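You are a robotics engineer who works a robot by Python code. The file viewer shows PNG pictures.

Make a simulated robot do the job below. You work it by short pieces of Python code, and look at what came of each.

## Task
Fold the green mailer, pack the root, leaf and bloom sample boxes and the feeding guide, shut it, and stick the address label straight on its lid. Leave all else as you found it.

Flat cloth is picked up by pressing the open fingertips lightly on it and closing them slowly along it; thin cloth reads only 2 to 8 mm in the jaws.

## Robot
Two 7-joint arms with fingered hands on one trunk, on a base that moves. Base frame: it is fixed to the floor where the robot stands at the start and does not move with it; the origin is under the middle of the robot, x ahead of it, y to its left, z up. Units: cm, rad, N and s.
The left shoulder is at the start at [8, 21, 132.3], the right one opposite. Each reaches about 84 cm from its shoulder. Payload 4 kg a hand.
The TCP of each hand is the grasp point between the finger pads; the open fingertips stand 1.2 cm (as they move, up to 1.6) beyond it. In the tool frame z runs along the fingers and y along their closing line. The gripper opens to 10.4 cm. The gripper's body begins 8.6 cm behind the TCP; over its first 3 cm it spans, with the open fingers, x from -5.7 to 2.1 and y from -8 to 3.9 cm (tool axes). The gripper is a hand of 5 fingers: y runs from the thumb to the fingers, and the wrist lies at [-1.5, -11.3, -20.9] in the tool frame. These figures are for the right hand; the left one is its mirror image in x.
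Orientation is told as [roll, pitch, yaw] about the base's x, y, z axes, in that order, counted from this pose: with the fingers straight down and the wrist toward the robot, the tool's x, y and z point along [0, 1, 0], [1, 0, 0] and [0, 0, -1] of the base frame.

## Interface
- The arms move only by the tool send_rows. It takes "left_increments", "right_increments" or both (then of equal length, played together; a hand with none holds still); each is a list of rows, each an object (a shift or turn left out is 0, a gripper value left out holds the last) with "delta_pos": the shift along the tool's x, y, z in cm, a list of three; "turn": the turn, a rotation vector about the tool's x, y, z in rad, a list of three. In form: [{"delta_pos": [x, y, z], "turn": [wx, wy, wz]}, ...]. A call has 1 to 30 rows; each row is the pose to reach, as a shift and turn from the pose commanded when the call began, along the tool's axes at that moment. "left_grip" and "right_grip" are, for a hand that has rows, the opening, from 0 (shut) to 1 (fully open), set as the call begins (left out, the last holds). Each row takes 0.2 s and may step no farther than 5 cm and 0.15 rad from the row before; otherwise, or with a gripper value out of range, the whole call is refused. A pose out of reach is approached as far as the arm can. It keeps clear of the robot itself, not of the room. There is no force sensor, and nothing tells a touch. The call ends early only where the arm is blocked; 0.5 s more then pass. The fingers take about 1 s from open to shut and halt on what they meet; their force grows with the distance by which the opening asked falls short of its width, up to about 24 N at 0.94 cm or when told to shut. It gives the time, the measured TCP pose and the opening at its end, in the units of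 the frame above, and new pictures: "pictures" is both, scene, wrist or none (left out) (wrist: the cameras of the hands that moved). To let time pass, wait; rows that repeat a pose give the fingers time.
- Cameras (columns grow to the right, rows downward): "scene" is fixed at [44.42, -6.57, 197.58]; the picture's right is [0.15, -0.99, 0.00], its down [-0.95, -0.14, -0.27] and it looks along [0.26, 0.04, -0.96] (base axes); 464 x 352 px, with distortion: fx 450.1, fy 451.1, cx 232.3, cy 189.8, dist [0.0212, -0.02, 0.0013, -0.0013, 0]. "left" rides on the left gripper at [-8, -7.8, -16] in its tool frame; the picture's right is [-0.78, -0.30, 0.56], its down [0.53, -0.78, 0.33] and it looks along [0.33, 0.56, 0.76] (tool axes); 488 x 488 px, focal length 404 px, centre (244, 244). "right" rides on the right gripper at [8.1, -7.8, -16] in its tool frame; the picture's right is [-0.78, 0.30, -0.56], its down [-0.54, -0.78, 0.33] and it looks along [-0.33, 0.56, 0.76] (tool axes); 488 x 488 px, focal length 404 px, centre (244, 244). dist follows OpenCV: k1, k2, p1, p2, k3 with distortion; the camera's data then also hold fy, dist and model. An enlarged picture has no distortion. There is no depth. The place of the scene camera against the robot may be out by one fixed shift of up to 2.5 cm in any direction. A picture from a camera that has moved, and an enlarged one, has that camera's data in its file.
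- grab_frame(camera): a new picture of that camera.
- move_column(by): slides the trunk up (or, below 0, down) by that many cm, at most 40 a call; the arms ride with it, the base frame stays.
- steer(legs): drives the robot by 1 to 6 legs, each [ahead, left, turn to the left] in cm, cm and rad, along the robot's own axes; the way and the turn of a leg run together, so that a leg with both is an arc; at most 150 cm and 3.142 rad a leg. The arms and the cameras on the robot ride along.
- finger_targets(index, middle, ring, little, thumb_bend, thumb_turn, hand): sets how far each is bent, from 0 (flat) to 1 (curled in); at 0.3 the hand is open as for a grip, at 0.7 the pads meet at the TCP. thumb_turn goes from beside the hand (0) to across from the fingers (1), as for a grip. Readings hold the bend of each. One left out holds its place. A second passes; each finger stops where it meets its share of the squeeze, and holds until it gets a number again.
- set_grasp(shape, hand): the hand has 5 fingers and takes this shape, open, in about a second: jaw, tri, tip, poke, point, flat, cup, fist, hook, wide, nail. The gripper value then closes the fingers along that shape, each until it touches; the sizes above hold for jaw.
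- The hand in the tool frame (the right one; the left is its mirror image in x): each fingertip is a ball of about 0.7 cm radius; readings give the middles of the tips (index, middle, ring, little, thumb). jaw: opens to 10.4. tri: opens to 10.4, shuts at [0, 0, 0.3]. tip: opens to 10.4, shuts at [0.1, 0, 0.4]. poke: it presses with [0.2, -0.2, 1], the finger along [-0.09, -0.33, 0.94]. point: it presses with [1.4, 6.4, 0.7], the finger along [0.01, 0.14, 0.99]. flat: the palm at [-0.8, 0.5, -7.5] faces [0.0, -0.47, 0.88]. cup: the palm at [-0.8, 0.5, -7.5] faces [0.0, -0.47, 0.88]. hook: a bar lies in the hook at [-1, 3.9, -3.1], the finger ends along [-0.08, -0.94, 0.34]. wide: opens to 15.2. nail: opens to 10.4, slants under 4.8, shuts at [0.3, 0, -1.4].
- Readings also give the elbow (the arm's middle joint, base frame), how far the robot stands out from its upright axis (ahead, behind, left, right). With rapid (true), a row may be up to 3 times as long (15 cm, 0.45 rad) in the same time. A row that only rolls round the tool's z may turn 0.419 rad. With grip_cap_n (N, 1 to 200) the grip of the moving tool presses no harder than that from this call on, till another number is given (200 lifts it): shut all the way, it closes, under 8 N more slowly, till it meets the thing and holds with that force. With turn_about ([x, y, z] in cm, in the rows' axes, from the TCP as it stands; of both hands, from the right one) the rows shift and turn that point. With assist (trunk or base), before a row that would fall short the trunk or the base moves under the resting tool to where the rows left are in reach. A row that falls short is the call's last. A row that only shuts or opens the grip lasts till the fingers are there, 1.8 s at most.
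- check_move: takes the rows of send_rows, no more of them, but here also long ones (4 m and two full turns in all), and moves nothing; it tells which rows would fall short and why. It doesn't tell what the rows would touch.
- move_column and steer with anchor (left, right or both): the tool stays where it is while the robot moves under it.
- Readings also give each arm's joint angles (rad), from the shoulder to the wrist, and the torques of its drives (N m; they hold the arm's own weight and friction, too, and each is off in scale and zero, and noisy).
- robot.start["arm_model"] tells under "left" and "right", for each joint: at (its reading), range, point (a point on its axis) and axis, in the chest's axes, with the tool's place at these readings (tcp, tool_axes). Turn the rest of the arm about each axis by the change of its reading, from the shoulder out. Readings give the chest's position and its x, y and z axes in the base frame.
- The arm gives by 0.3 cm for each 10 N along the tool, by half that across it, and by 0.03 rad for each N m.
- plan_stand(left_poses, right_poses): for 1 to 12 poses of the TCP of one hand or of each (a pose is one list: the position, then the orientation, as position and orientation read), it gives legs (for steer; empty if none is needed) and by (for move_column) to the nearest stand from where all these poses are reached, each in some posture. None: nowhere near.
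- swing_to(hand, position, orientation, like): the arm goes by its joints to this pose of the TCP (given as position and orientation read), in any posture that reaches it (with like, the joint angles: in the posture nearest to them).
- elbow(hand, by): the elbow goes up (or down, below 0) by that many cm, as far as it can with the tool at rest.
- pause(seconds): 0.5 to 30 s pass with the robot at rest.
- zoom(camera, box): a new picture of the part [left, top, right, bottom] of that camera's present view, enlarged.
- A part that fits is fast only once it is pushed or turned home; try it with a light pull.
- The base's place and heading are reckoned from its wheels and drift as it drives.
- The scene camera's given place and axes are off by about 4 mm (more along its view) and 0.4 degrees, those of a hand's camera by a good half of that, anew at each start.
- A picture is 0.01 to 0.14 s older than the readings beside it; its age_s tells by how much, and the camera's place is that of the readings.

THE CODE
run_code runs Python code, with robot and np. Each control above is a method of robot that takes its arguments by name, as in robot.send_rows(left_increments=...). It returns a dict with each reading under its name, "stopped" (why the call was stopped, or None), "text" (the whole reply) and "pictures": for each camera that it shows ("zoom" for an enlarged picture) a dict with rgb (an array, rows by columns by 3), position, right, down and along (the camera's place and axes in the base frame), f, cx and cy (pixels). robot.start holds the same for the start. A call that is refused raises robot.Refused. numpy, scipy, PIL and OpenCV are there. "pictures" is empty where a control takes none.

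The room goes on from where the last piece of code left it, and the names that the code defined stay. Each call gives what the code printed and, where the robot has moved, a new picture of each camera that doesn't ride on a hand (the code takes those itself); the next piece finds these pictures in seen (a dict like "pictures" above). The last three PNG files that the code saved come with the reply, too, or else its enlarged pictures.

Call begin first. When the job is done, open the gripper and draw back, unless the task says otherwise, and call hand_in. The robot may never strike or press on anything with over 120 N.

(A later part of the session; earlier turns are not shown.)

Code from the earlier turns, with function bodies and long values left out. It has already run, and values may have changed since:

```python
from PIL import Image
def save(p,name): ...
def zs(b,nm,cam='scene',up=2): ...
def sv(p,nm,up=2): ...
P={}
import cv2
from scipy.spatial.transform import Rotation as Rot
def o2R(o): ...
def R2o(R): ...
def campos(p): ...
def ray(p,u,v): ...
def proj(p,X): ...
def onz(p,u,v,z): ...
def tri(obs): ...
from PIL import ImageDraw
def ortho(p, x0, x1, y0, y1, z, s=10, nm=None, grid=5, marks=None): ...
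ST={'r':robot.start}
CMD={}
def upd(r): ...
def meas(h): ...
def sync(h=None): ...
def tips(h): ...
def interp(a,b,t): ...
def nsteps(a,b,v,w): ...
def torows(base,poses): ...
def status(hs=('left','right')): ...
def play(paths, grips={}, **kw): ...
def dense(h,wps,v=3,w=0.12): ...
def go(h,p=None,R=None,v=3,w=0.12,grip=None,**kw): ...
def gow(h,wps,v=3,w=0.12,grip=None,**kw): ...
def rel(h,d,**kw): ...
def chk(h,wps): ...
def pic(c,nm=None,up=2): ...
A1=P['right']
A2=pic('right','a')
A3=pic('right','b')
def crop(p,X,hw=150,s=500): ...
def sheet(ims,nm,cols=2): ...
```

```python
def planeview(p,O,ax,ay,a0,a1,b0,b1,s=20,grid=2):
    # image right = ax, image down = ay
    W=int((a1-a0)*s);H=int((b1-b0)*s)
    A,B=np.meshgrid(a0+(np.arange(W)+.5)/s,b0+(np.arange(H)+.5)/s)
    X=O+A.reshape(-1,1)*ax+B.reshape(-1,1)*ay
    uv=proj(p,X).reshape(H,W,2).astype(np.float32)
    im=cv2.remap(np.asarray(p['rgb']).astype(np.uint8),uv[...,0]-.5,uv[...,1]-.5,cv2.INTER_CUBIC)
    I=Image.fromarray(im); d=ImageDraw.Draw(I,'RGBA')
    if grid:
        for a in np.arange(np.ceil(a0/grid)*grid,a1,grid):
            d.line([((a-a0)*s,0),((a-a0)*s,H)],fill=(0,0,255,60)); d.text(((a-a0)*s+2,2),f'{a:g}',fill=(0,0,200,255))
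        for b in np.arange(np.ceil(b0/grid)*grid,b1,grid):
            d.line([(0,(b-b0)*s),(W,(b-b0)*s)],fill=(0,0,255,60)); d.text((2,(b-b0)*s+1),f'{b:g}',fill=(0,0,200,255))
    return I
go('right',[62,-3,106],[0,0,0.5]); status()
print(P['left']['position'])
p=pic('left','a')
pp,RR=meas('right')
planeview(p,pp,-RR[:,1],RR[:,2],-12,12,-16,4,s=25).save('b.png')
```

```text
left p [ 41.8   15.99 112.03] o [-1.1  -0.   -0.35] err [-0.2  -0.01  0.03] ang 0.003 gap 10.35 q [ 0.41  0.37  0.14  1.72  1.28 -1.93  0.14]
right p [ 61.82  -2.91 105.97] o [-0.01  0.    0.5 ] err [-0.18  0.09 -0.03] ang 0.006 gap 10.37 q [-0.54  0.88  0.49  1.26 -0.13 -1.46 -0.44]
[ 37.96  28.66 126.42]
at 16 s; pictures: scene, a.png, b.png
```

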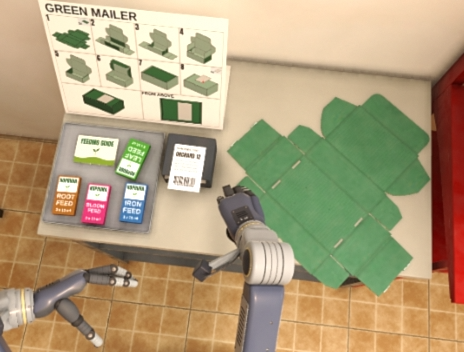

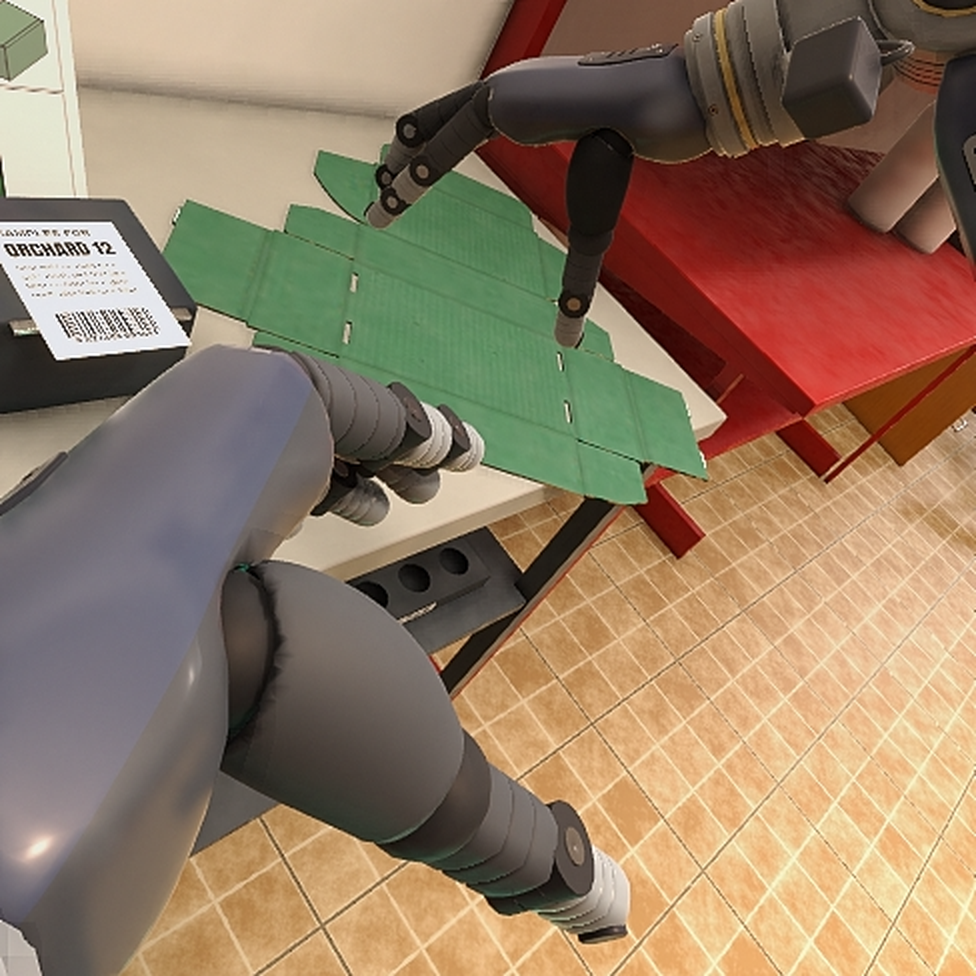

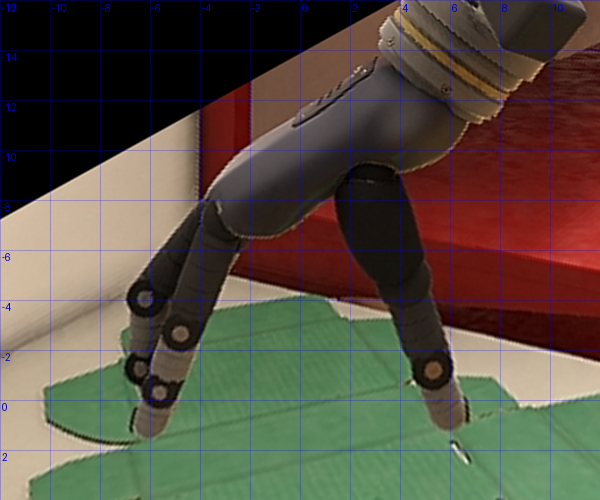

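```python
def grip(h,g,n=1,**kw):
    return play({h:[CMD[h]]*n},{h:g},**kw)
def shape(h,s): return upd(robot.set_grasp(shape=s,hand=h))
def fing(h,**k): return upd(robot.finger_targets(hand=h,**k))
go('right',[62,-3,104],[0.35,0,0.75])
def shot(lbl):
    p=pic('left',''); pp,RR=meas('right')
    I=planeview(p,pp,-RR[:,1],RR[:,2],-12,12,-14,4,s=17); d=ImageDraw.Draw(I); d.text((30,20),lbl,fill=(255,255,0))
    r=ST['r']; print(lbl,r['right_finger_gap'],r['right_bend'],r['right_fingertips'])
    return I
ims=[]
grip('right',0.5); ims.append(shot('jaw .5'))
grip('right',0.0); ims.append(shot('jaw 0'))
shape('right','nail'); ims.append(shot('nail 1'))
grip('right',0.4); ims.append(shot('nail .4'))
grip('right',0.0); ims.append(shot('nail 0'))
shape('right','wide'); ims.append(shot('wide'))
sheet(ims,'a',2); ims=[]
shape('right','flat'); ims.append(shot('flat'))
shape('right','poke'); ims.append(shot('poke'))
shape('right','point'); ims.append(shot('point'))
shape('right','hook'); ims.append(shot('hook'))
shape('right','tip'); grip('right',0.0); ims.append(shot('tip 0'))
shape('right','tri'); grip('right',0.0); ims.append(shot('tri 0'))
sheet(ims,'b',2)
shape('right','jaw');
```

```text
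jaw .5 5.17 [0.5, 0.5, 0.5, 0.5, 0.51, 1.0] [[0.57, 3.33, 0.36], [-1.06, 3.25, 0.37], [-2.79, 3.45, -0.01], [-4.24, 3.55, -1.16], [-0.04, -3.3, 0.4]]
jaw 0 0.0 [0.7, 0.71, 0.71, 0.71, 0.7, 1.0] [[0.61, 0.38, 0.34], [-1.11, 0.27, 0.33], [-2.76, 0.42, 0.14], [-4.1, 0.64, -1.23], [-0.14, -0.35, 0.25]]
nail 1 9.12 [0.32, 0.92, 0.94, 0.93, 0.34, 0.98] [[0.09, 5.69, 0.33], [-0.82, -0.39, -4.58], [-2.45, -0.74, -5.37], [-3.62, -0.86, -5.69], [0.0, -5.25, 0.38]]
nail .4 4.15 [0.64, 0.93, 0.95, 0.96, 0.42, 1.0] [[0.14, 2.59, -1.37], [-0.85, -0.37, -4.72], [-2.5, -0.71, -5.57], [-3.67, -0.82, -6.17], [0.08, -2.83, -1.45]]
nail 0 0.0 [0.76, 0.93, 0.95, 0.96, 0.51, 1.0] [[0.37, 0.34, -1.3], [-0.85, -0.37, -4.72], [-2.5, -0.71, -5.57], [-3.61, -0.75, -6.17], [0.22, -0.67, -1.5]]
wide 14.8 [0.19, 0.21, 0.2, 0.13, 0.0, 1.0] [[0.45, 7.67, -1.11], [-1.08, 7.53, -0.93], [-2.75, 7.36, -1.23], [-4.51, 7.04, -2.9], [-0.05, -8.17, -1.31]]
flat 0.0 [0.0, 0.01, 0.02, 0.0, 0.33, 0.08] [[1.06, 9.6, -2.45], [-1.04, 10.56, -1.83], [-3.21, 9.55, -2.13], [-5.38, 7.66, -3.57], [5.2, 4.98, -4.52]]
poke 0.0 [0.7, 0.92, 0.92, 0.92, 1.0, 0.96] [[0.16, 0.47, 0.36], [-0.96, -0.3, -4.5], [-2.48, -0.71, -5.11], [-4.04, -0.89, -5.55], [0.99, 0.21, -3.91]]
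point 0.0 [0.27, 0.98, 0.97, 0.97, 0.98, 0.58] [[1.26, 6.2, 0.11], [-0.98, -0.68, -5.55], [-2.6, -1.17, -5.84], [-3.75, -0.99, -6.3], [1.87, 3.34, -2.74]]
hook 4.0 [0.55, 0.49, 0.56, 0.62, 0.76, 0.17] [[0.84, 3.57, -1.39], [-1.1, 4.01, -0.9], [-2.91, 3.3, -1.53], [-4.85, 2.54, -2.89], [4.88, 4.94, -4.33]]
tip 0 0.0 [0.7, 0.93, 0.95, 0.96, 0.68, 1.0] [[0.26, 0.3, 0.41], [-0.89, -0.35, -4.69], [-2.51, -0.66, -5.49], [-3.69, -0.84, -6.19], [0.08, -1.09, 0.32]]
tri 0 2.1 [0.36, 0.71, 0.95, 0.96, 0.73, 1.0] [[0.82, 4.83, 0.58], [-0.94, 0.42, 0.59], [-2.51, -0.66, -5.49], [-3.59, -0.8, -6.15], [0.13, -0.53, 0.34]]
at 47 s; pictures: scene, a.png, b.png
```

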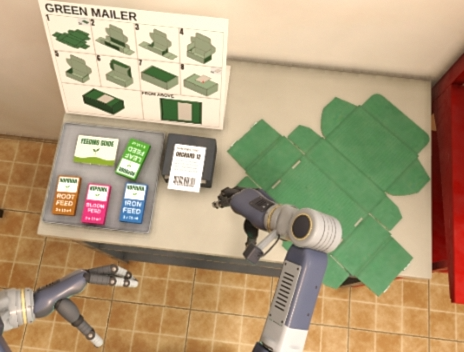

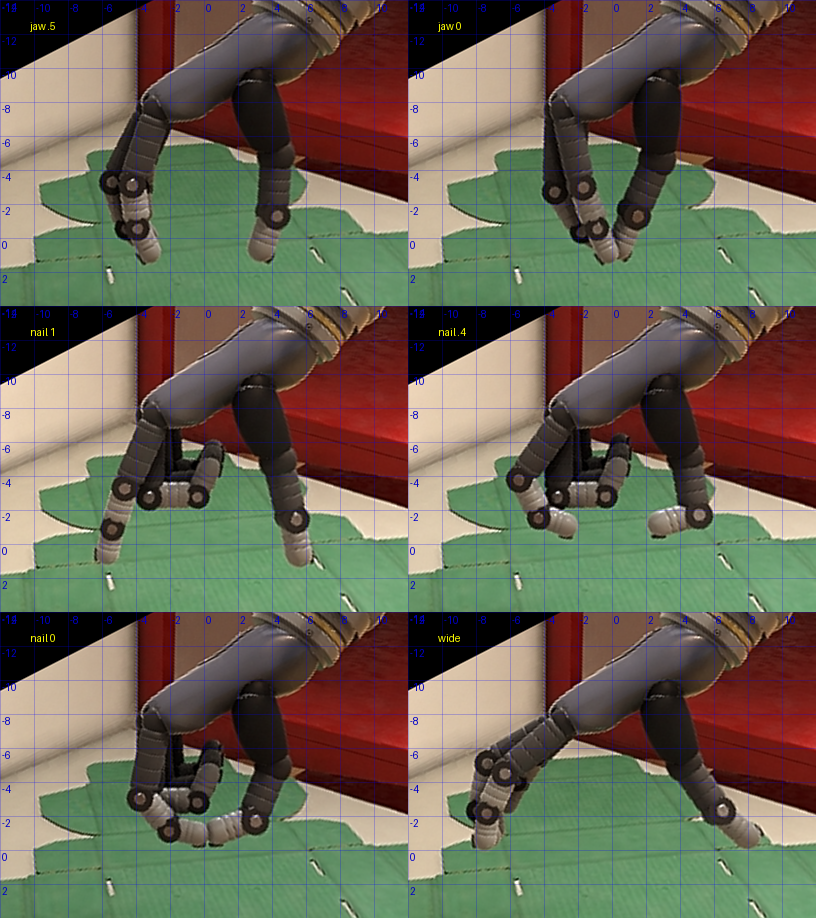

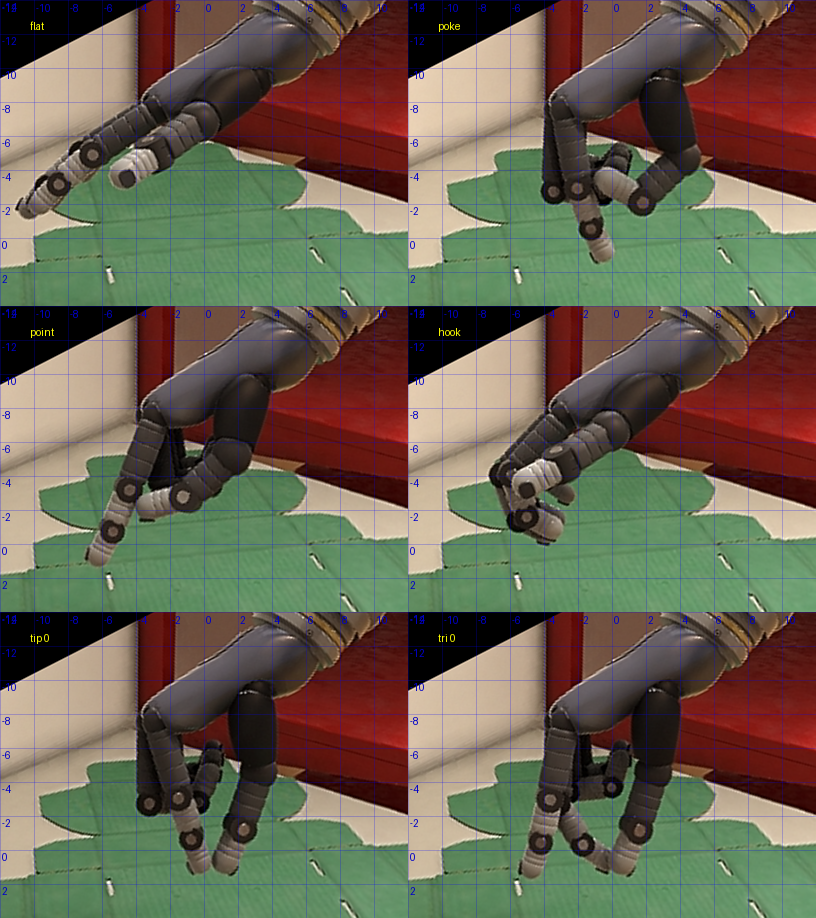

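```python
go('right',[47,-16,108],[0,0,0]); go('left',[47,18,108],[0,0,0])
r=upd(robot.steer(legs=[[19,-14,0]])); print(r['text']); sync()
```

```text
clock: 54.0
left_position: [65.8, 3.62, 108.14]
left_orientation: [0.004, -0.003, -0.005]
left_finger_gap: 10.35
left_shape: jaw
left_bend: [0.3, 0.3, 0.3, 0.3, 0.3, 0.97]
left_fingertips: [[-0.68, 5.84, 0.23], [1.08, 5.88, 0.34], [2.8, 6.02, 0.0], [4.3, 5.73, -1.94], [-0.04, -5.9, 0.19]]
left_joint angles: [0.239, 0.449, -0.349, 2.059, 0.072, -1.834, 0.168]
left_joint torques: [0.38, 7.68, 0.58, 3.87, -0.19, 0.87, 0.0]
left_elbow: [37.7, 10.37, 104.86]
right_position: [65.68, -30.31, 108.14]
right_orientation: [0.002, -0.002, -0.004]
right_finger_gap: 10.39
right_shape: jaw
right_bend: [0.3, 0.3, 0.3, 0.31, 0.3, 0.97]
right_fingertips: [[0.53, 5.76, 0.29], [-1.01, 5.85, 0.4], [-2.8, 5.93, -0.03], [-4.32, 5.61, -1.92], [-0.04, -5.99, 0.24]]
right_joint angles: [-0.653, 0.504, 0.63, 2.054, -0.286, -1.787, -0.175]
right_joint torques: [0.01, 10.08, -1.71, 3.34, 0.29, 1.02, -0.07]
right_elbow: [36.29, -26.19, 105.55]
trunk travel left (down, up): [-69.8, 14.2]
robot x, y, heading: [18.65, -13.8, -0.003]
stands out: [54.6, 27.0, 29.6, 30.1]
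chest position: [19.31, -14.06, 132.29]
chest axes: [[1.0, -0.0039, -0.0026], [0.0039, 1.0, 0.0], [0.0026, 0.0, 1.0]]
at 54 s; pictures: scene
```

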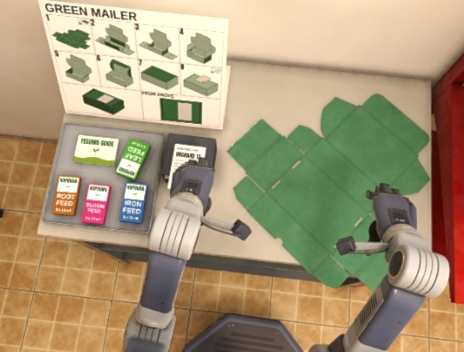

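```python
go('right',[55,-40,108],[0,0,0])
go('left',[66,-8,108],[-0.35,0.25,-0.3]); B1=pic('left','a')
go('left',[72,-12,108],[-0.6,0.0,-0.3]); B2=pic('left','b')
go('left',[62,-16,102],[-0.5,0.45,-0.5]); B3=pic('left','c')
status()
```

```text
left p [ 61.92 -15.94 102.01] o [-0.5   0.45 -0.49] err [-0.08  0.06  0.01] ang 0.007 gap 10.35 q [-0.11  0.59 -0.26  1.52  0.59 -1.84  0.35]
right p [ 54.99 -40.14 107.68] o [ 0. -0. -0.] err [-0.01 -0.14 -0.32] ang 0.005 gap 10.39 q [-0.45  0.26  0.87  2.39  0.09 -1.97 -0.41]
at 61 s; pictures: scene, a.png, b.png, c.png
```

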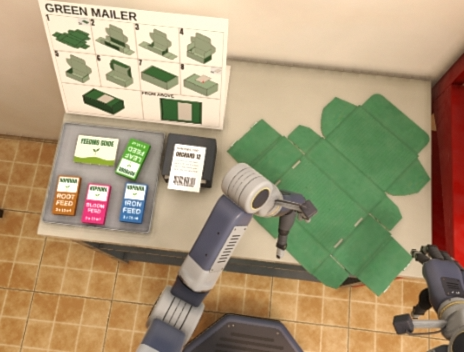

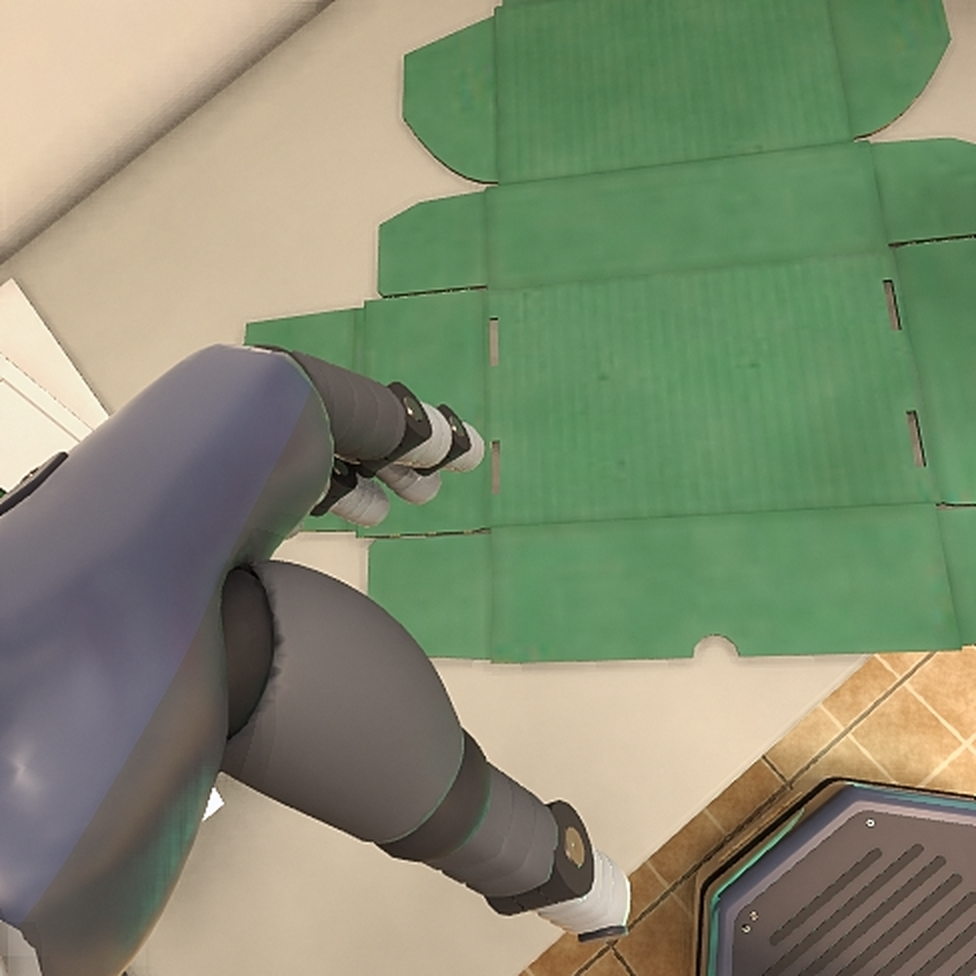

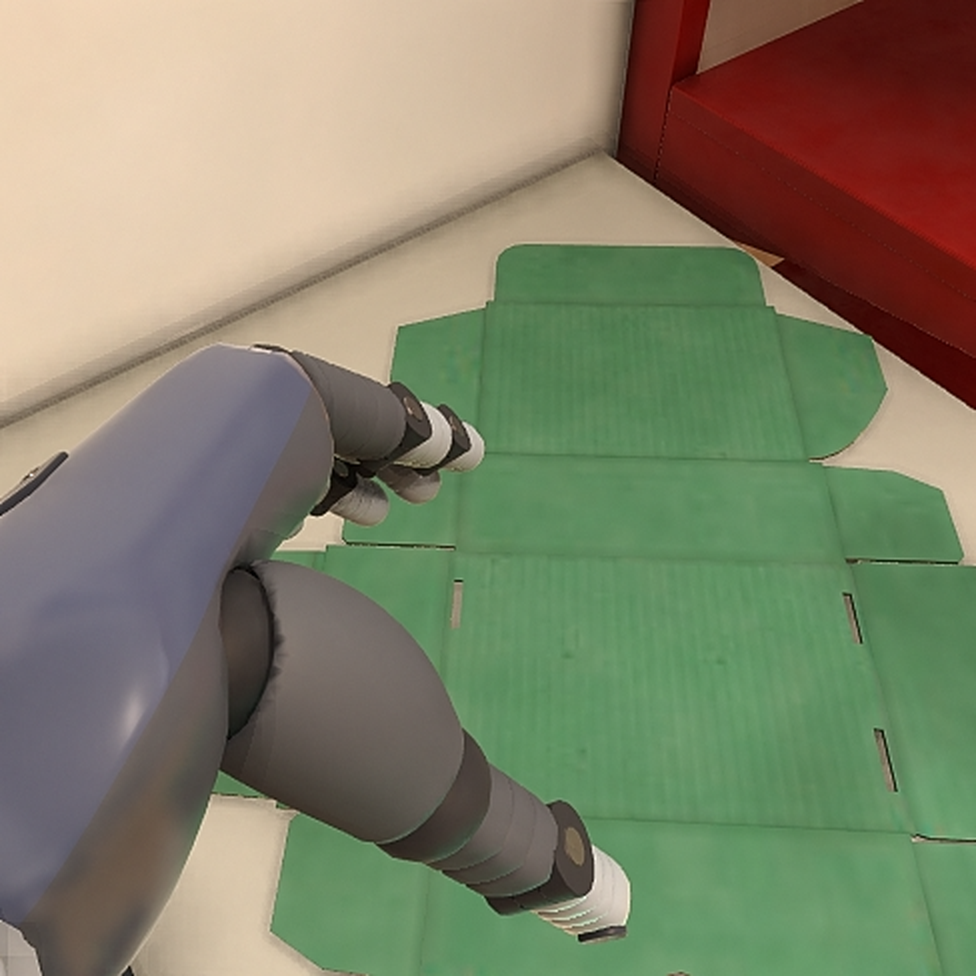

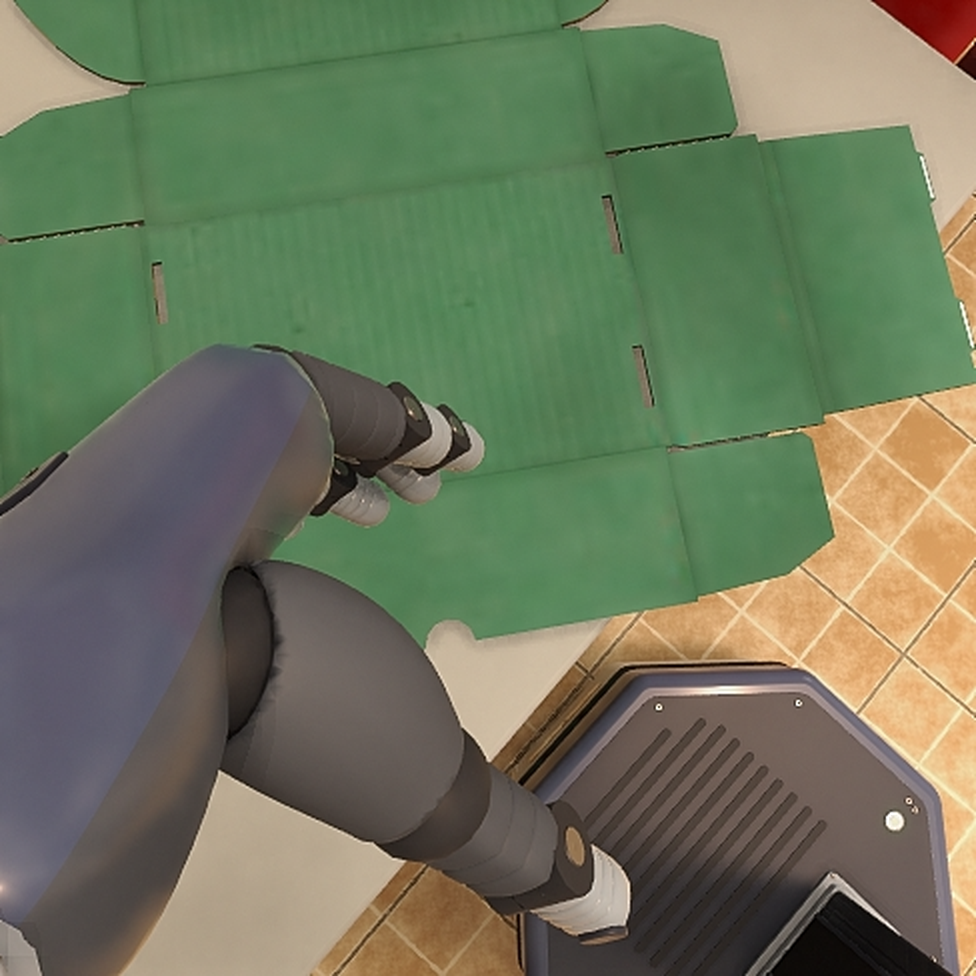

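```python
def T2(*a): return tri([(p,u/2,v/2) for p,u,v in a])
print(T2((B1,494,342),(B2,457,603),(B3,159,292)))
print(T2((B1,892,305),(B2,853,618),(B3,612,224)))
print(T2((B1,917,438),(B2,886,760),(B3,643,376)))
print(T2((B1,603,377),(B2,569,655),(B3,299,329)))
print(T2((B1,760,365),(B2,726,659),(B3,469,304)))
a=onz(B1,494/2,342/2,85.3);b=onz(B1,892/2,305/2,85.3);c=onz(B1,917/2,438/2,85.3);d=onz(B1,496/2,467/2,85.3)
C0=(a+b+c+d)/4; U=(b+c-a-d);U/=np.linalg.norm(U); V=np.cross([0,0,1],U); print(C0,U,V,np.degrees(np.arctan2(V[1],V[0])))
planeview(B1,C0,U,-V,-22,22,-24,16,s=22,grid=1).save('a.png')
planeview(B3,C0,U,-V,-2,28,-16,16,s=32,grid=1).save('b.png')
planeview(B2,C0,U,-V,-20,20,-38,-2,s=24,grid=1).save('c.png')
```

```text
(array([ 83.33, -16.61,  85.92]), [0.11, 0.14, 0.04])
(array([ 70.4 , -33.47,  86.06]), [0.09, 0.11, 0.03])
(array([ 64.42, -28.88,  86.21]), [0.06, 0.07, 0.02])
(array([ 77.44, -19.76,  85.94]), [0.11, 0.13, 0.06])
(array([ 72.19, -25.63,  87.4 ]), [0.16, 0.2, 0.05])
[ 74.01 -22.95  85.3 ] [-0.6 -0.8  0. ] [ 0.8 -0.6  0. ] -37.20055524403398
at 61 s; pictures: a.png, b.png, c.png
```

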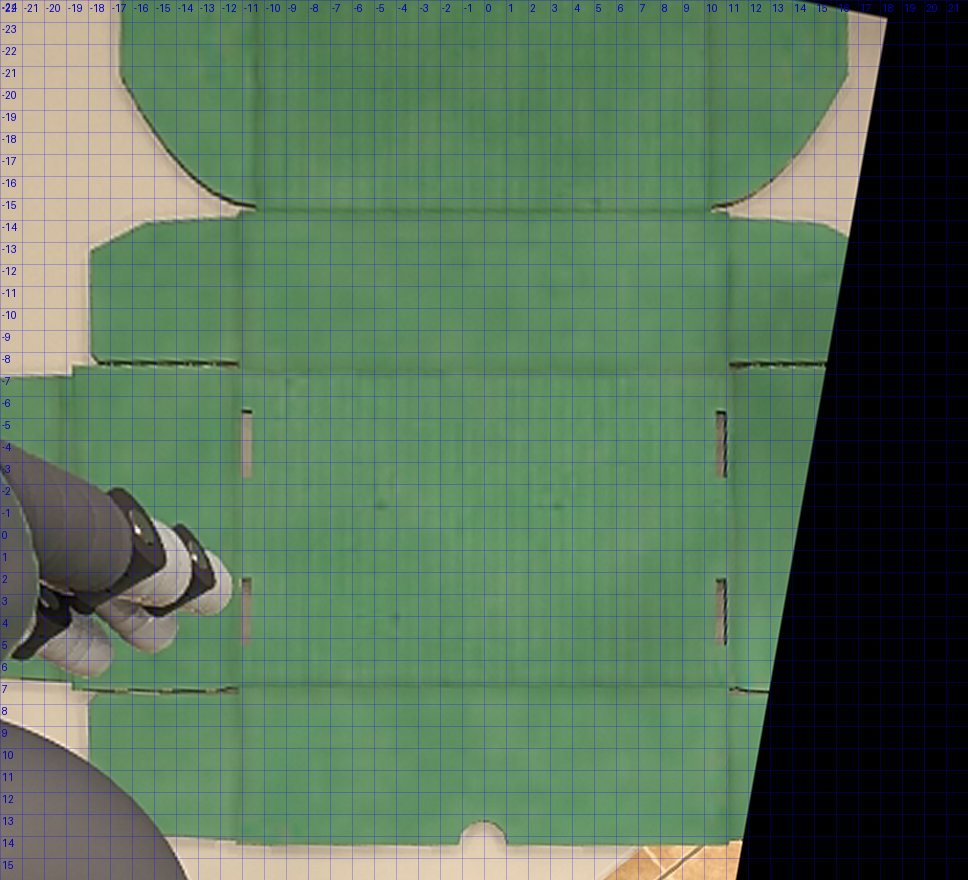

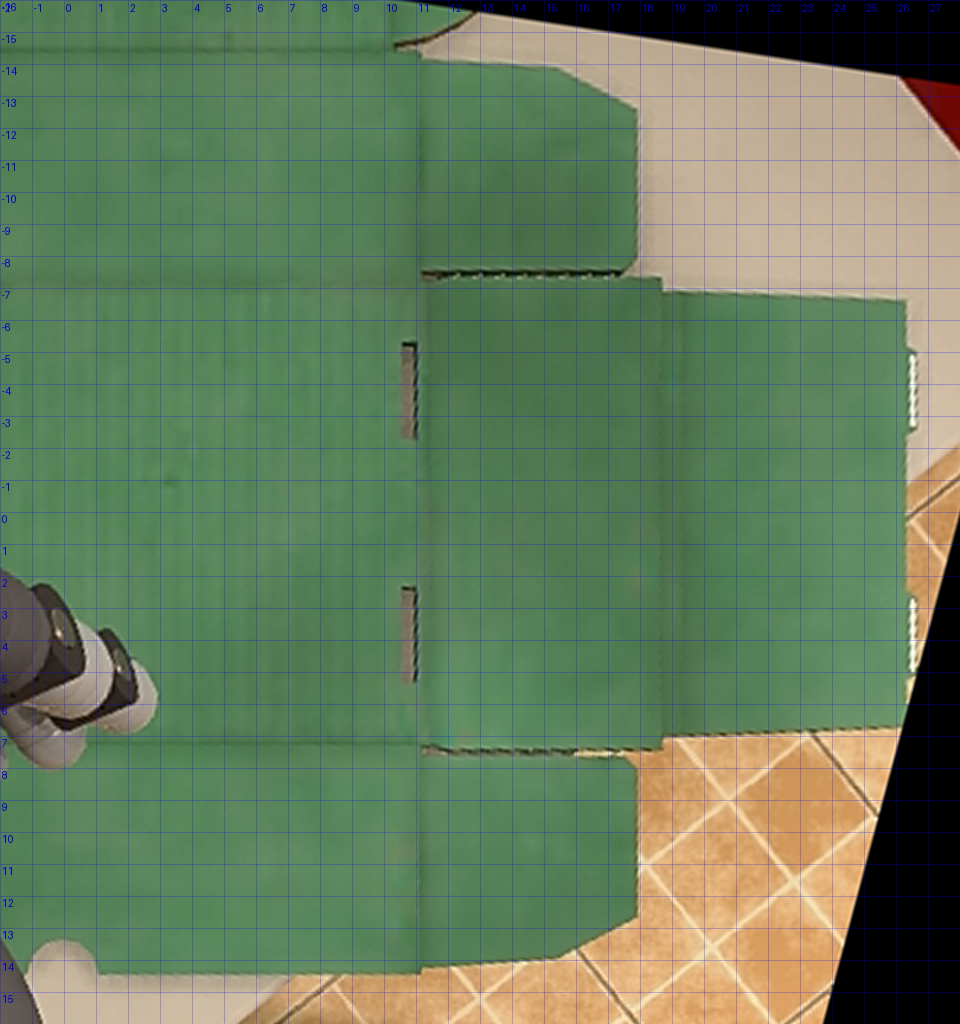

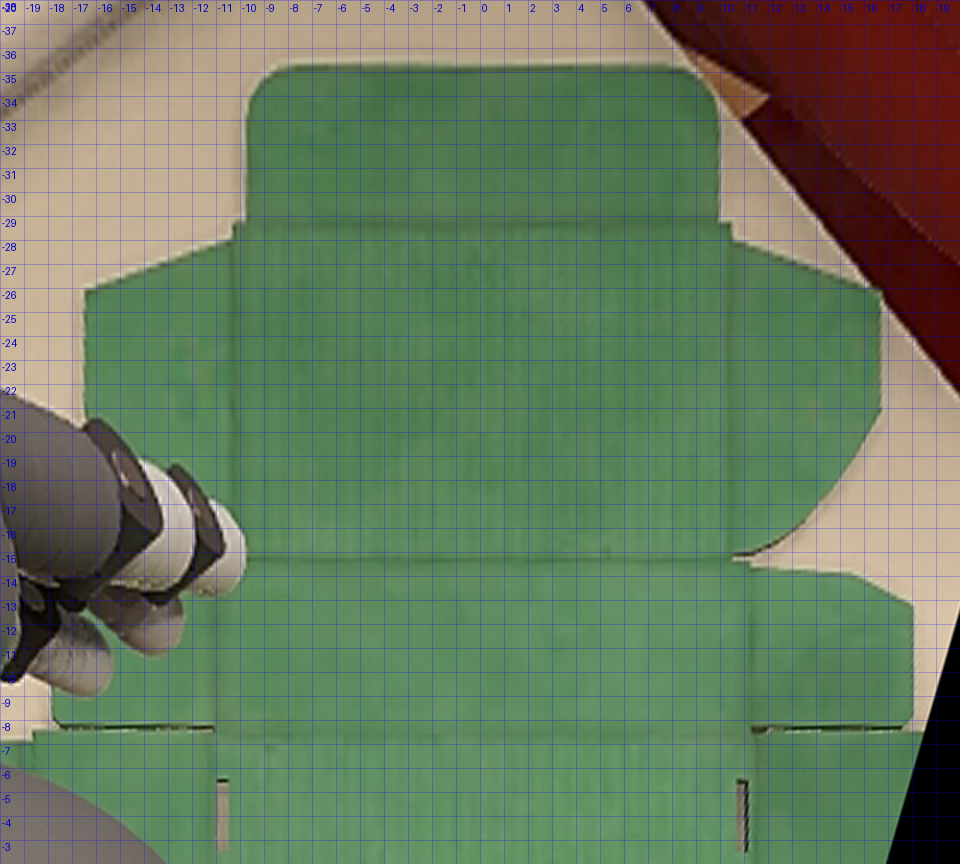

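```python
HL,HW,WH=11.13,7.0,7.1
def mir(poly): return [(-u,v) for u,v in poly]
PAN={}
# name: (parent, hinge point, hinge axis (positive = fold up), polygon) in flat coords
PAN['base']=(None,None,None,[(-HL,-HW),(HL,-HW),(HL,HW),(-HL,HW)])
PAN['front']=('base',(0,-HW),(-1,0),[(-10.9,-HW),(10.9,-HW),(10.9,-14.1),(1,-14.1),(0,-13.1),(-1,-14.1),(-10.9,-14.1)])
PAN['back']=('base',(0,HW),(1,0),[(-10.9,HW),(10.9,HW),(10.9,14.2),(-10.9,14.2)])
PAN['lid']=('back',(0,14.2),(1,0),[(-10.15,14.2),(10.15,14.2),(10.15,28),(-10.15,28)])
PAN['tuck']=('lid',(0,28),(1,0),[(-9.65,28),(9.65,28),(9.65,33),(9.1,34.1),(8,34.6),(-8,34.6),(-9.1,34.1),(-9.65,33)])
for s,nm in [(1,'R'),(-1,'L')]:
    f=(lambda p:p) if s==1 else mir
    ear=[(10.9,7.45),(17.1,7.45),(17.55,7.85),(17.55,12.35),(15.1,13.6),(10.9,13.9)]
    PAN['earB'+nm]=('back',(s*10.9,0),(0,-s),f(ear))
    PAN['earF'+nm]=('front',(s*10.9,0),(0,-s),f([(u,-v) for u,v in ear]))
    PAN['side'+nm]=('base',(s*HL,0),(0,-s),f([(HL,-7.2),(18.3,-7.2),(18.3,7.2),(HL,7.2)]))
    PAN['spine'+nm]=('side'+nm,(s*18.3,0),(0,-s),f([(18.3,-6.8),(18.9,-6.8),(18.9,6.8),(18.3,6.8)]))
    PAN['inner'+nm]=('spine'+nm,(s*18.9,0),(0,-s),f([(18.9,-6.8),(25.8,-6.5),(25.8,-5),(26.1,-4.9),(26.1,-2.6),(25.8,-2.5),(25.8,2.5),(26.1,2.6),(26.1,4.9),(25.8,5),(25.8,6.5),(18.9,6.8)]))
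    PAN['dust'+nm]=('lid',(s*10.15,0),(0,-s),f([(10.15,14.35),(11.5,14.55),(13,15.5),(14.7,17.5),(16.3,20.4),(16.3,25.4),(10.15,27.5)]))
BX={'c':np.array([73.8,-22.6,86.0]),'yaw':np.radians(-37.2)}
ANG={k:0. for k in PAN}
def boxR(b=None):
    y=(b or BX)['yaw']; V=np.array([np.cos(y),np.sin(y),0]); U=np.array([np.sin(y),-np.cos(y),0]); return np.stack([U,V,[0,0,1]],1)
def W(u,v=None,w=None,b=None):
    x=np.array(u,float) if v is None else np.array([u,v,w],float)
    return (b or BX)['c']+x@boxR(b).T
def toB(X,b=None): return (np.array(X)-(b or BX)['c'])@boxR(b)
def panT(n,ang):
    par,hp,ax,_=PAN[n]
    if par is None: return np.eye(3),np.zeros(3)
    Rp,tp=panT(par,ang); Rh=Rot.from_rotvec(np.array([ax[0],ax[1],0.])*np.radians(ang.get(n,0))).as_matrix(); h=np.array([hp[0],hp[1],0.])
    return Rp@Rh, Rp@(h-Rh@h)+tp
def panP(n,u,v,w=0,ang=None):
    R,t=panT(n,ang or ANG); return R@np.array([u,v,w])+t
def overlay(p,nm=None,ang=None,b=None,up=2,pans=None,pts=None,box=None):
    im=Image.fromarray(np.asarray(p['rgb']).astype(np.uint8)); im=im.resize((im.width*up,im.height*up),Image.LANCZOS); d=ImageDraw.Draw(im,'RGBA')
    for n in (PAN if pans is None else pans):
        X=np.array([W(panP(n,u,v,0,ang),b=b) for u,v in PAN[n][3]])
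        if ((X-campos(p))@p['along']).min()<1: continue
        uv=proj(p,X)*up; d.line([tuple(x) for x in uv]+[tuple(uv[0])],fill=(255,0,0,170),width=1)
    if pts is not None:
        for u,v in proj(p,np.array(pts))*up: d.ellipse([u-3,v-3,u+3,v+3],outline=(255,255,0,255))
    if box: im=im.crop(box)
    if nm: im.save(nm+'.png')
    return im
overlay(B1,'a')
go('left',[70,-20,100],[0,0,-0.65])
go('left',W(0,0,0)*[1,1,0]+[0,0,90],[0,0,-0.65])
for z in [88.2,87.8,87.5,87.3,87.1,86.9,86.7]:
    go('left',[*CMD['left'][0][:2],z],v=1); r=ST['r']
    print(z,meas('left')[0],tips('left')[:,2],np.array(r['left_joint torques']),r['left_finger_gap'])
pic('left','b')
```

```text
88.2 [ 73.93 -22.49  88.11] [87.87 87.76 88.1  90.04 87.93] [ 0.13 12.03  1.01  6.41 -0.09  0.95  0.04] 10.35
87.8 [ 73.9  -22.44  87.82] [87.58 87.47 87.81 89.75 87.64] [-0.44 11.79  1.15  5.87  0.    1.1  -0.04] 10.35
87.5 [ 73.93 -22.49  87.54] [87.31 87.2  87.54 89.48 87.35] [-0.28 11.1   1.01  5.91 -0.05  0.95  0.02] 10.35
87.3 [ 73.94 -22.39  87.31] [87.1  87.   87.35 89.29 87.1 ] [-0.8  10.44  0.7   4.75  0.    0.7   0.05] 10.35
87.1 [ 74.   -22.34  87.36] [87.19 87.15 87.43 89.38 87.1 ] [-0.62  8.5   0.36  3.74  0.09  0.14 -0.02] 10.4
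86.9 [ 74.05 -22.39  87.34] [87.21 87.11 87.46 89.4  87.05] [-1.4   7.8   0.07  2.57  0.16 -0.13 -0.01] 10.41
86.7 [ 73.92 -22.44  87.33] [87.23 87.12 87.47 89.41 87.01] [-2.01  6.73 -0.01  2.1   0.33 -0.43  0.01] 10.41
at 68 s; pictures: scene, a.png, b.png
```

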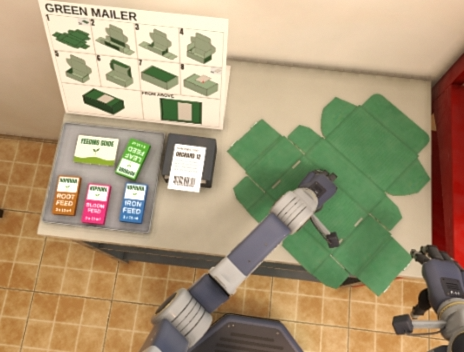

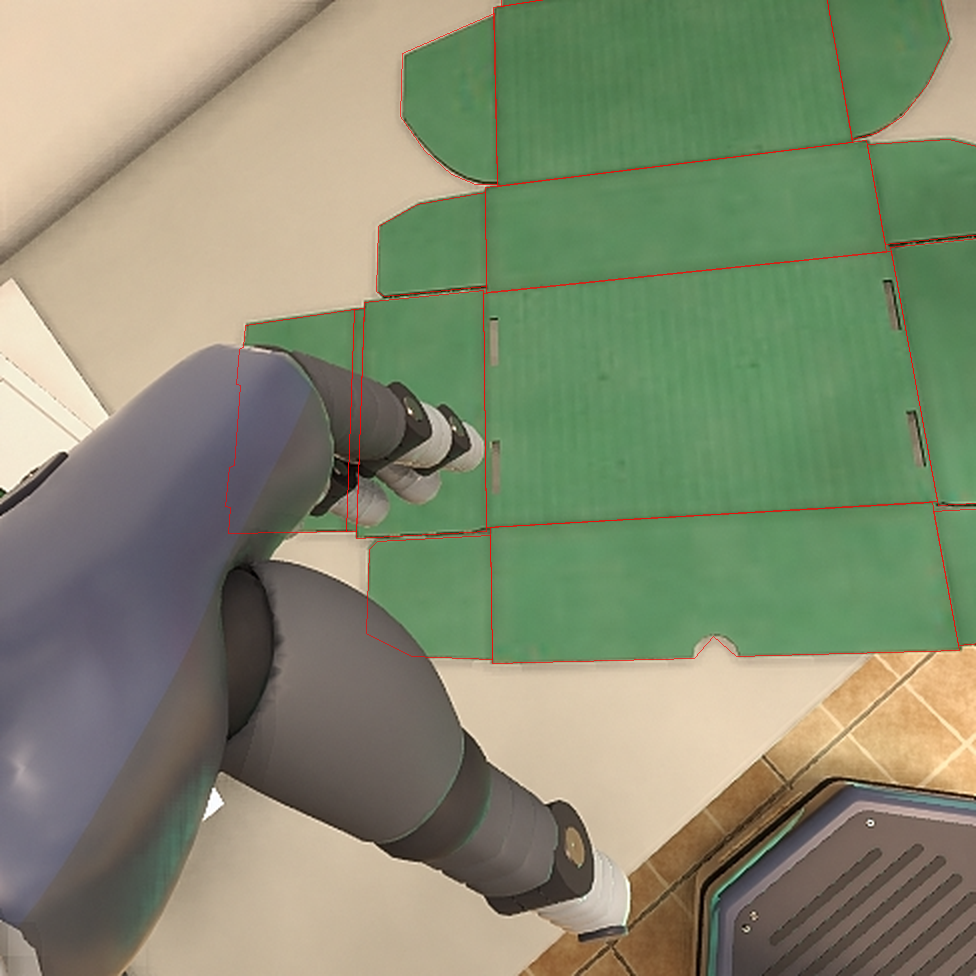

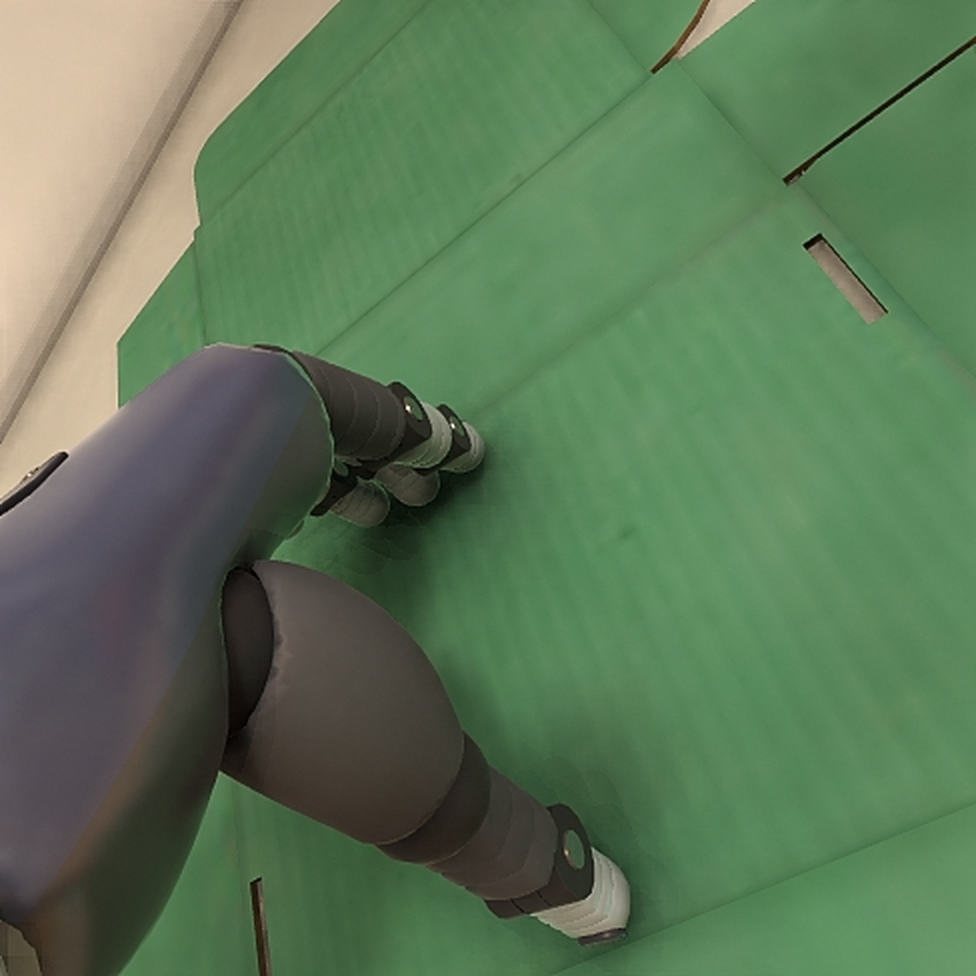

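```python
print(onz(B1,866/2,656/2,86),onz(B1,520/2,975/2,86),onz(B3,612/2,618/2,86),onz(B3,310/2,975/2,86),onz(B3,975/2,190/2,86))
BX['c'][2]=86.15
go('left',[73.9,-22.5,86.95],v=1)
go('left',[68,-22.5,86.95],v=1)
go('left',[66.5,-21,86.95],[0,0,-0.3],v=1,w=0.05)
status(['left']); pic('left','a')
```

```text
[ 58.33 -19.43  86.  ] [57.53  2.13 86.  ] [ 58.17 -19.83  86.  ] [57.62 -0.75 86.  ] [ 58.92 -46.86  86.  ]
left p [ 66.49 -21.02  87.32] o [ 0.   -0.01 -0.31] err [-0.01 -0.02  0.37] ang 0.015 gap 10.27 q [-0.32  0.34 -0.47  1.36 -0.17 -1.08  0.54]
at 72 s; pictures: scene, a.png
```

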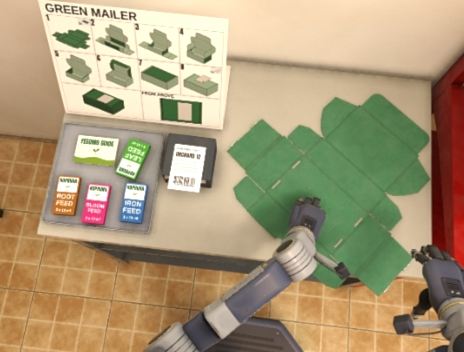

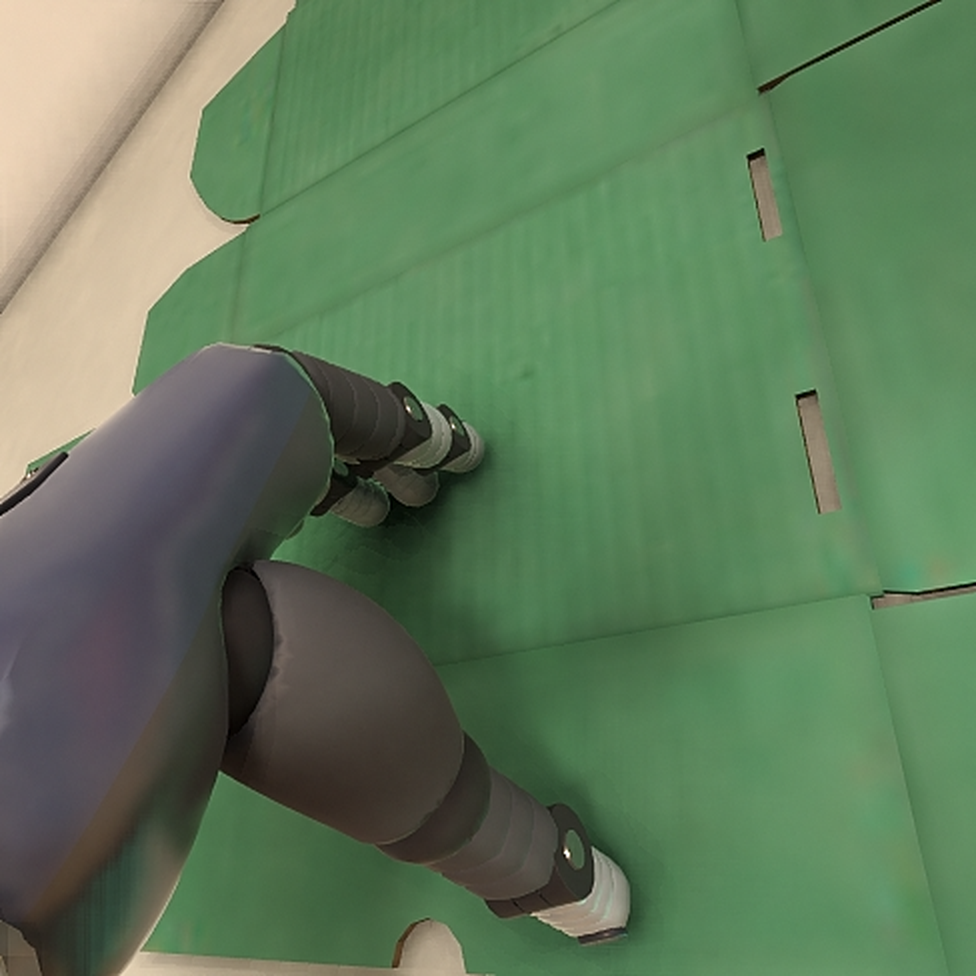

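```python
rel('left',[0,0,5])
fing('left',index=0.04,middle=0.0,ring=0.03,little=0.0,thumb_bend=0.0,thumb_turn=1.0); print(ST['r']['left_fingertips'])
go('left',W(0,3.5,4),[0,0,-0.65]); print(tips('left'))
```

```text
[[-0.89, 6.79, -0.1], [1.13, 9.67, -1.23], [3.27, 9.5, -2.02], [5.28, 7.54, -3.55], [-0.15, -7.89, -0.77]]
[[ 82.14 -29.99  90.93]
 [ 85.56 -29.81  92.  ]
 [ 85.96 -27.44  92.19]
 [ 85.74 -24.69  93.83]
 [ 70.02 -19.69  90.97]]
at 76 s; pictures: scene
```

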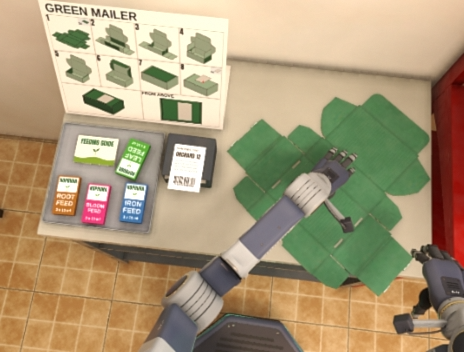

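```python
def wait(s=0.5): return upd(robot.pause(seconds=s))
wait(1); print(ST['r']['left_fingertips'],ST['r']['left_bend']); print(tips('left'))
pic('left','a')
```

```text
[[-1.11, 9.14, -1.8], [1.14, 10.6, -1.84], [3.27, 9.5, -2.02], [5.34, 7.66, -3.65], [-0.15, -7.89, -0.77]] [0.04, 0.0, 0.03, 0.0, 0.04, 0.97]
[[ 83.01 -30.83  91.86]
 [ 85.53 -29.91  91.9 ]
 [ 85.93 -27.55  92.08]
 [ 85.72 -24.79  93.71]
 [ 70.   -19.79  90.87]]
at 77 s; pictures: scene, a.png
```

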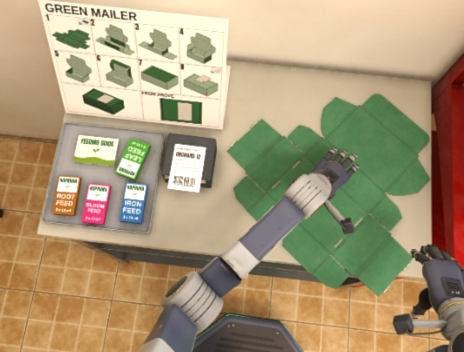

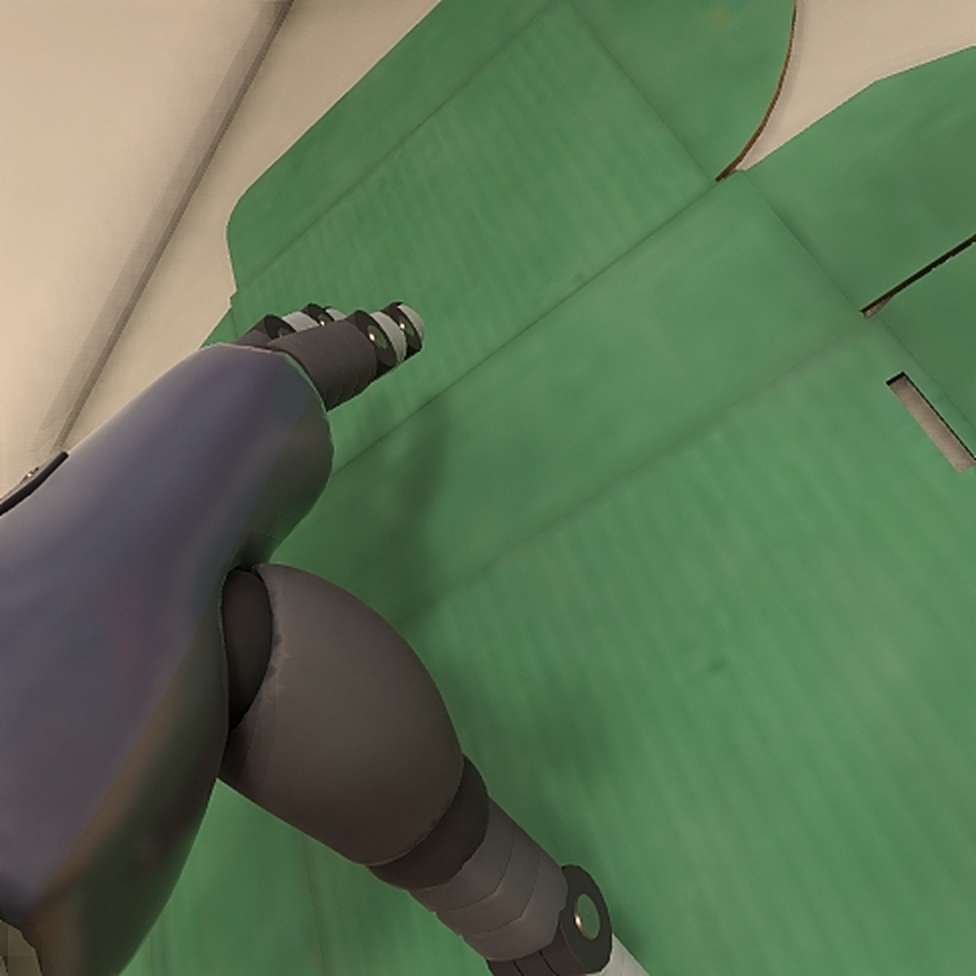

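```python
def lowest(h): return tips(h)[:,2].min()
def probe(h,d,step=0.2,maxn=15,thr=0.25):
    d=np.array(d,float); d/=np.linalg.norm(d); e0=(meas(h)[0]-CMD[h][0])@d; t0=tips(h)
    for i in range(maxn):
        rel(h,d*step,v=1); r=ST['r']; e=(meas(h)[0]-CMD[h][0])@d
        print('%.2f'%(CMD[h][0]@d),'e %.2f'%e,tips(h)@d,np.array(r[h+'_joint torques']))
        if e-e0<-thr: break
go('left',None,[0,0.055,-0.65])
rel('left',[0,0,87.3-lowest('left')])
probe('left',[0,0,-1],maxn=6)
```

```text
-86.02 e 0.03 [-87.47 -87.24 -87.48 -89.2  -87.19] [-0.41 13.36  0.97  5.99  0.    1.04 -0.07]
-85.82 e -0.04 [-87.34 -87.11 -87.35 -89.07 -87.06] [-0.6  14.04  1.04  5.75  0.05  1.05 -0.06]
-85.62 e -0.15 [-87.23 -87.   -87.24 -88.97 -86.99] [-0.35 13.92  0.86  5.29 -0.01  0.91 -0.08]
-85.42 e -0.13 [-86.98 -86.75 -87.   -88.74 -86.84] [-1.21 12.3   1.15  4.22  0.29  0.72  0.13]
-85.22 e -0.40 [-87.01 -86.91 -87.02 -88.76 -86.94] [-1.03 11.1   0.68  4.12 -0.08  0.84  0.05]
-85.02 e -0.58 [-87.03 -86.97 -87.04 -88.78 -86.87] [-1.48  9.11  0.34  3.58  0.18  0.51  0.19]
at 82 s; pictures: scene
```

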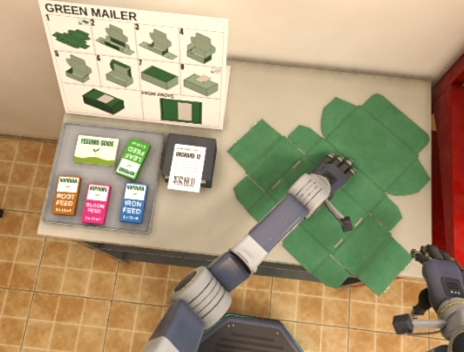

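```python
rel('left',[-4,0,0],v=1); status(['left']); overlay(pic('left',''),'a')
```

```text
left p [ 72.67 -24.64  85.49] o [ 0.    0.06 -0.65] err [0.08 0.08 0.47] ang 0.005 gap 15.76 q [-0.32  0.64 -0.49  0.92  0.24 -0.92  0.07]
at 83 s; pictures: scene, a.png
```

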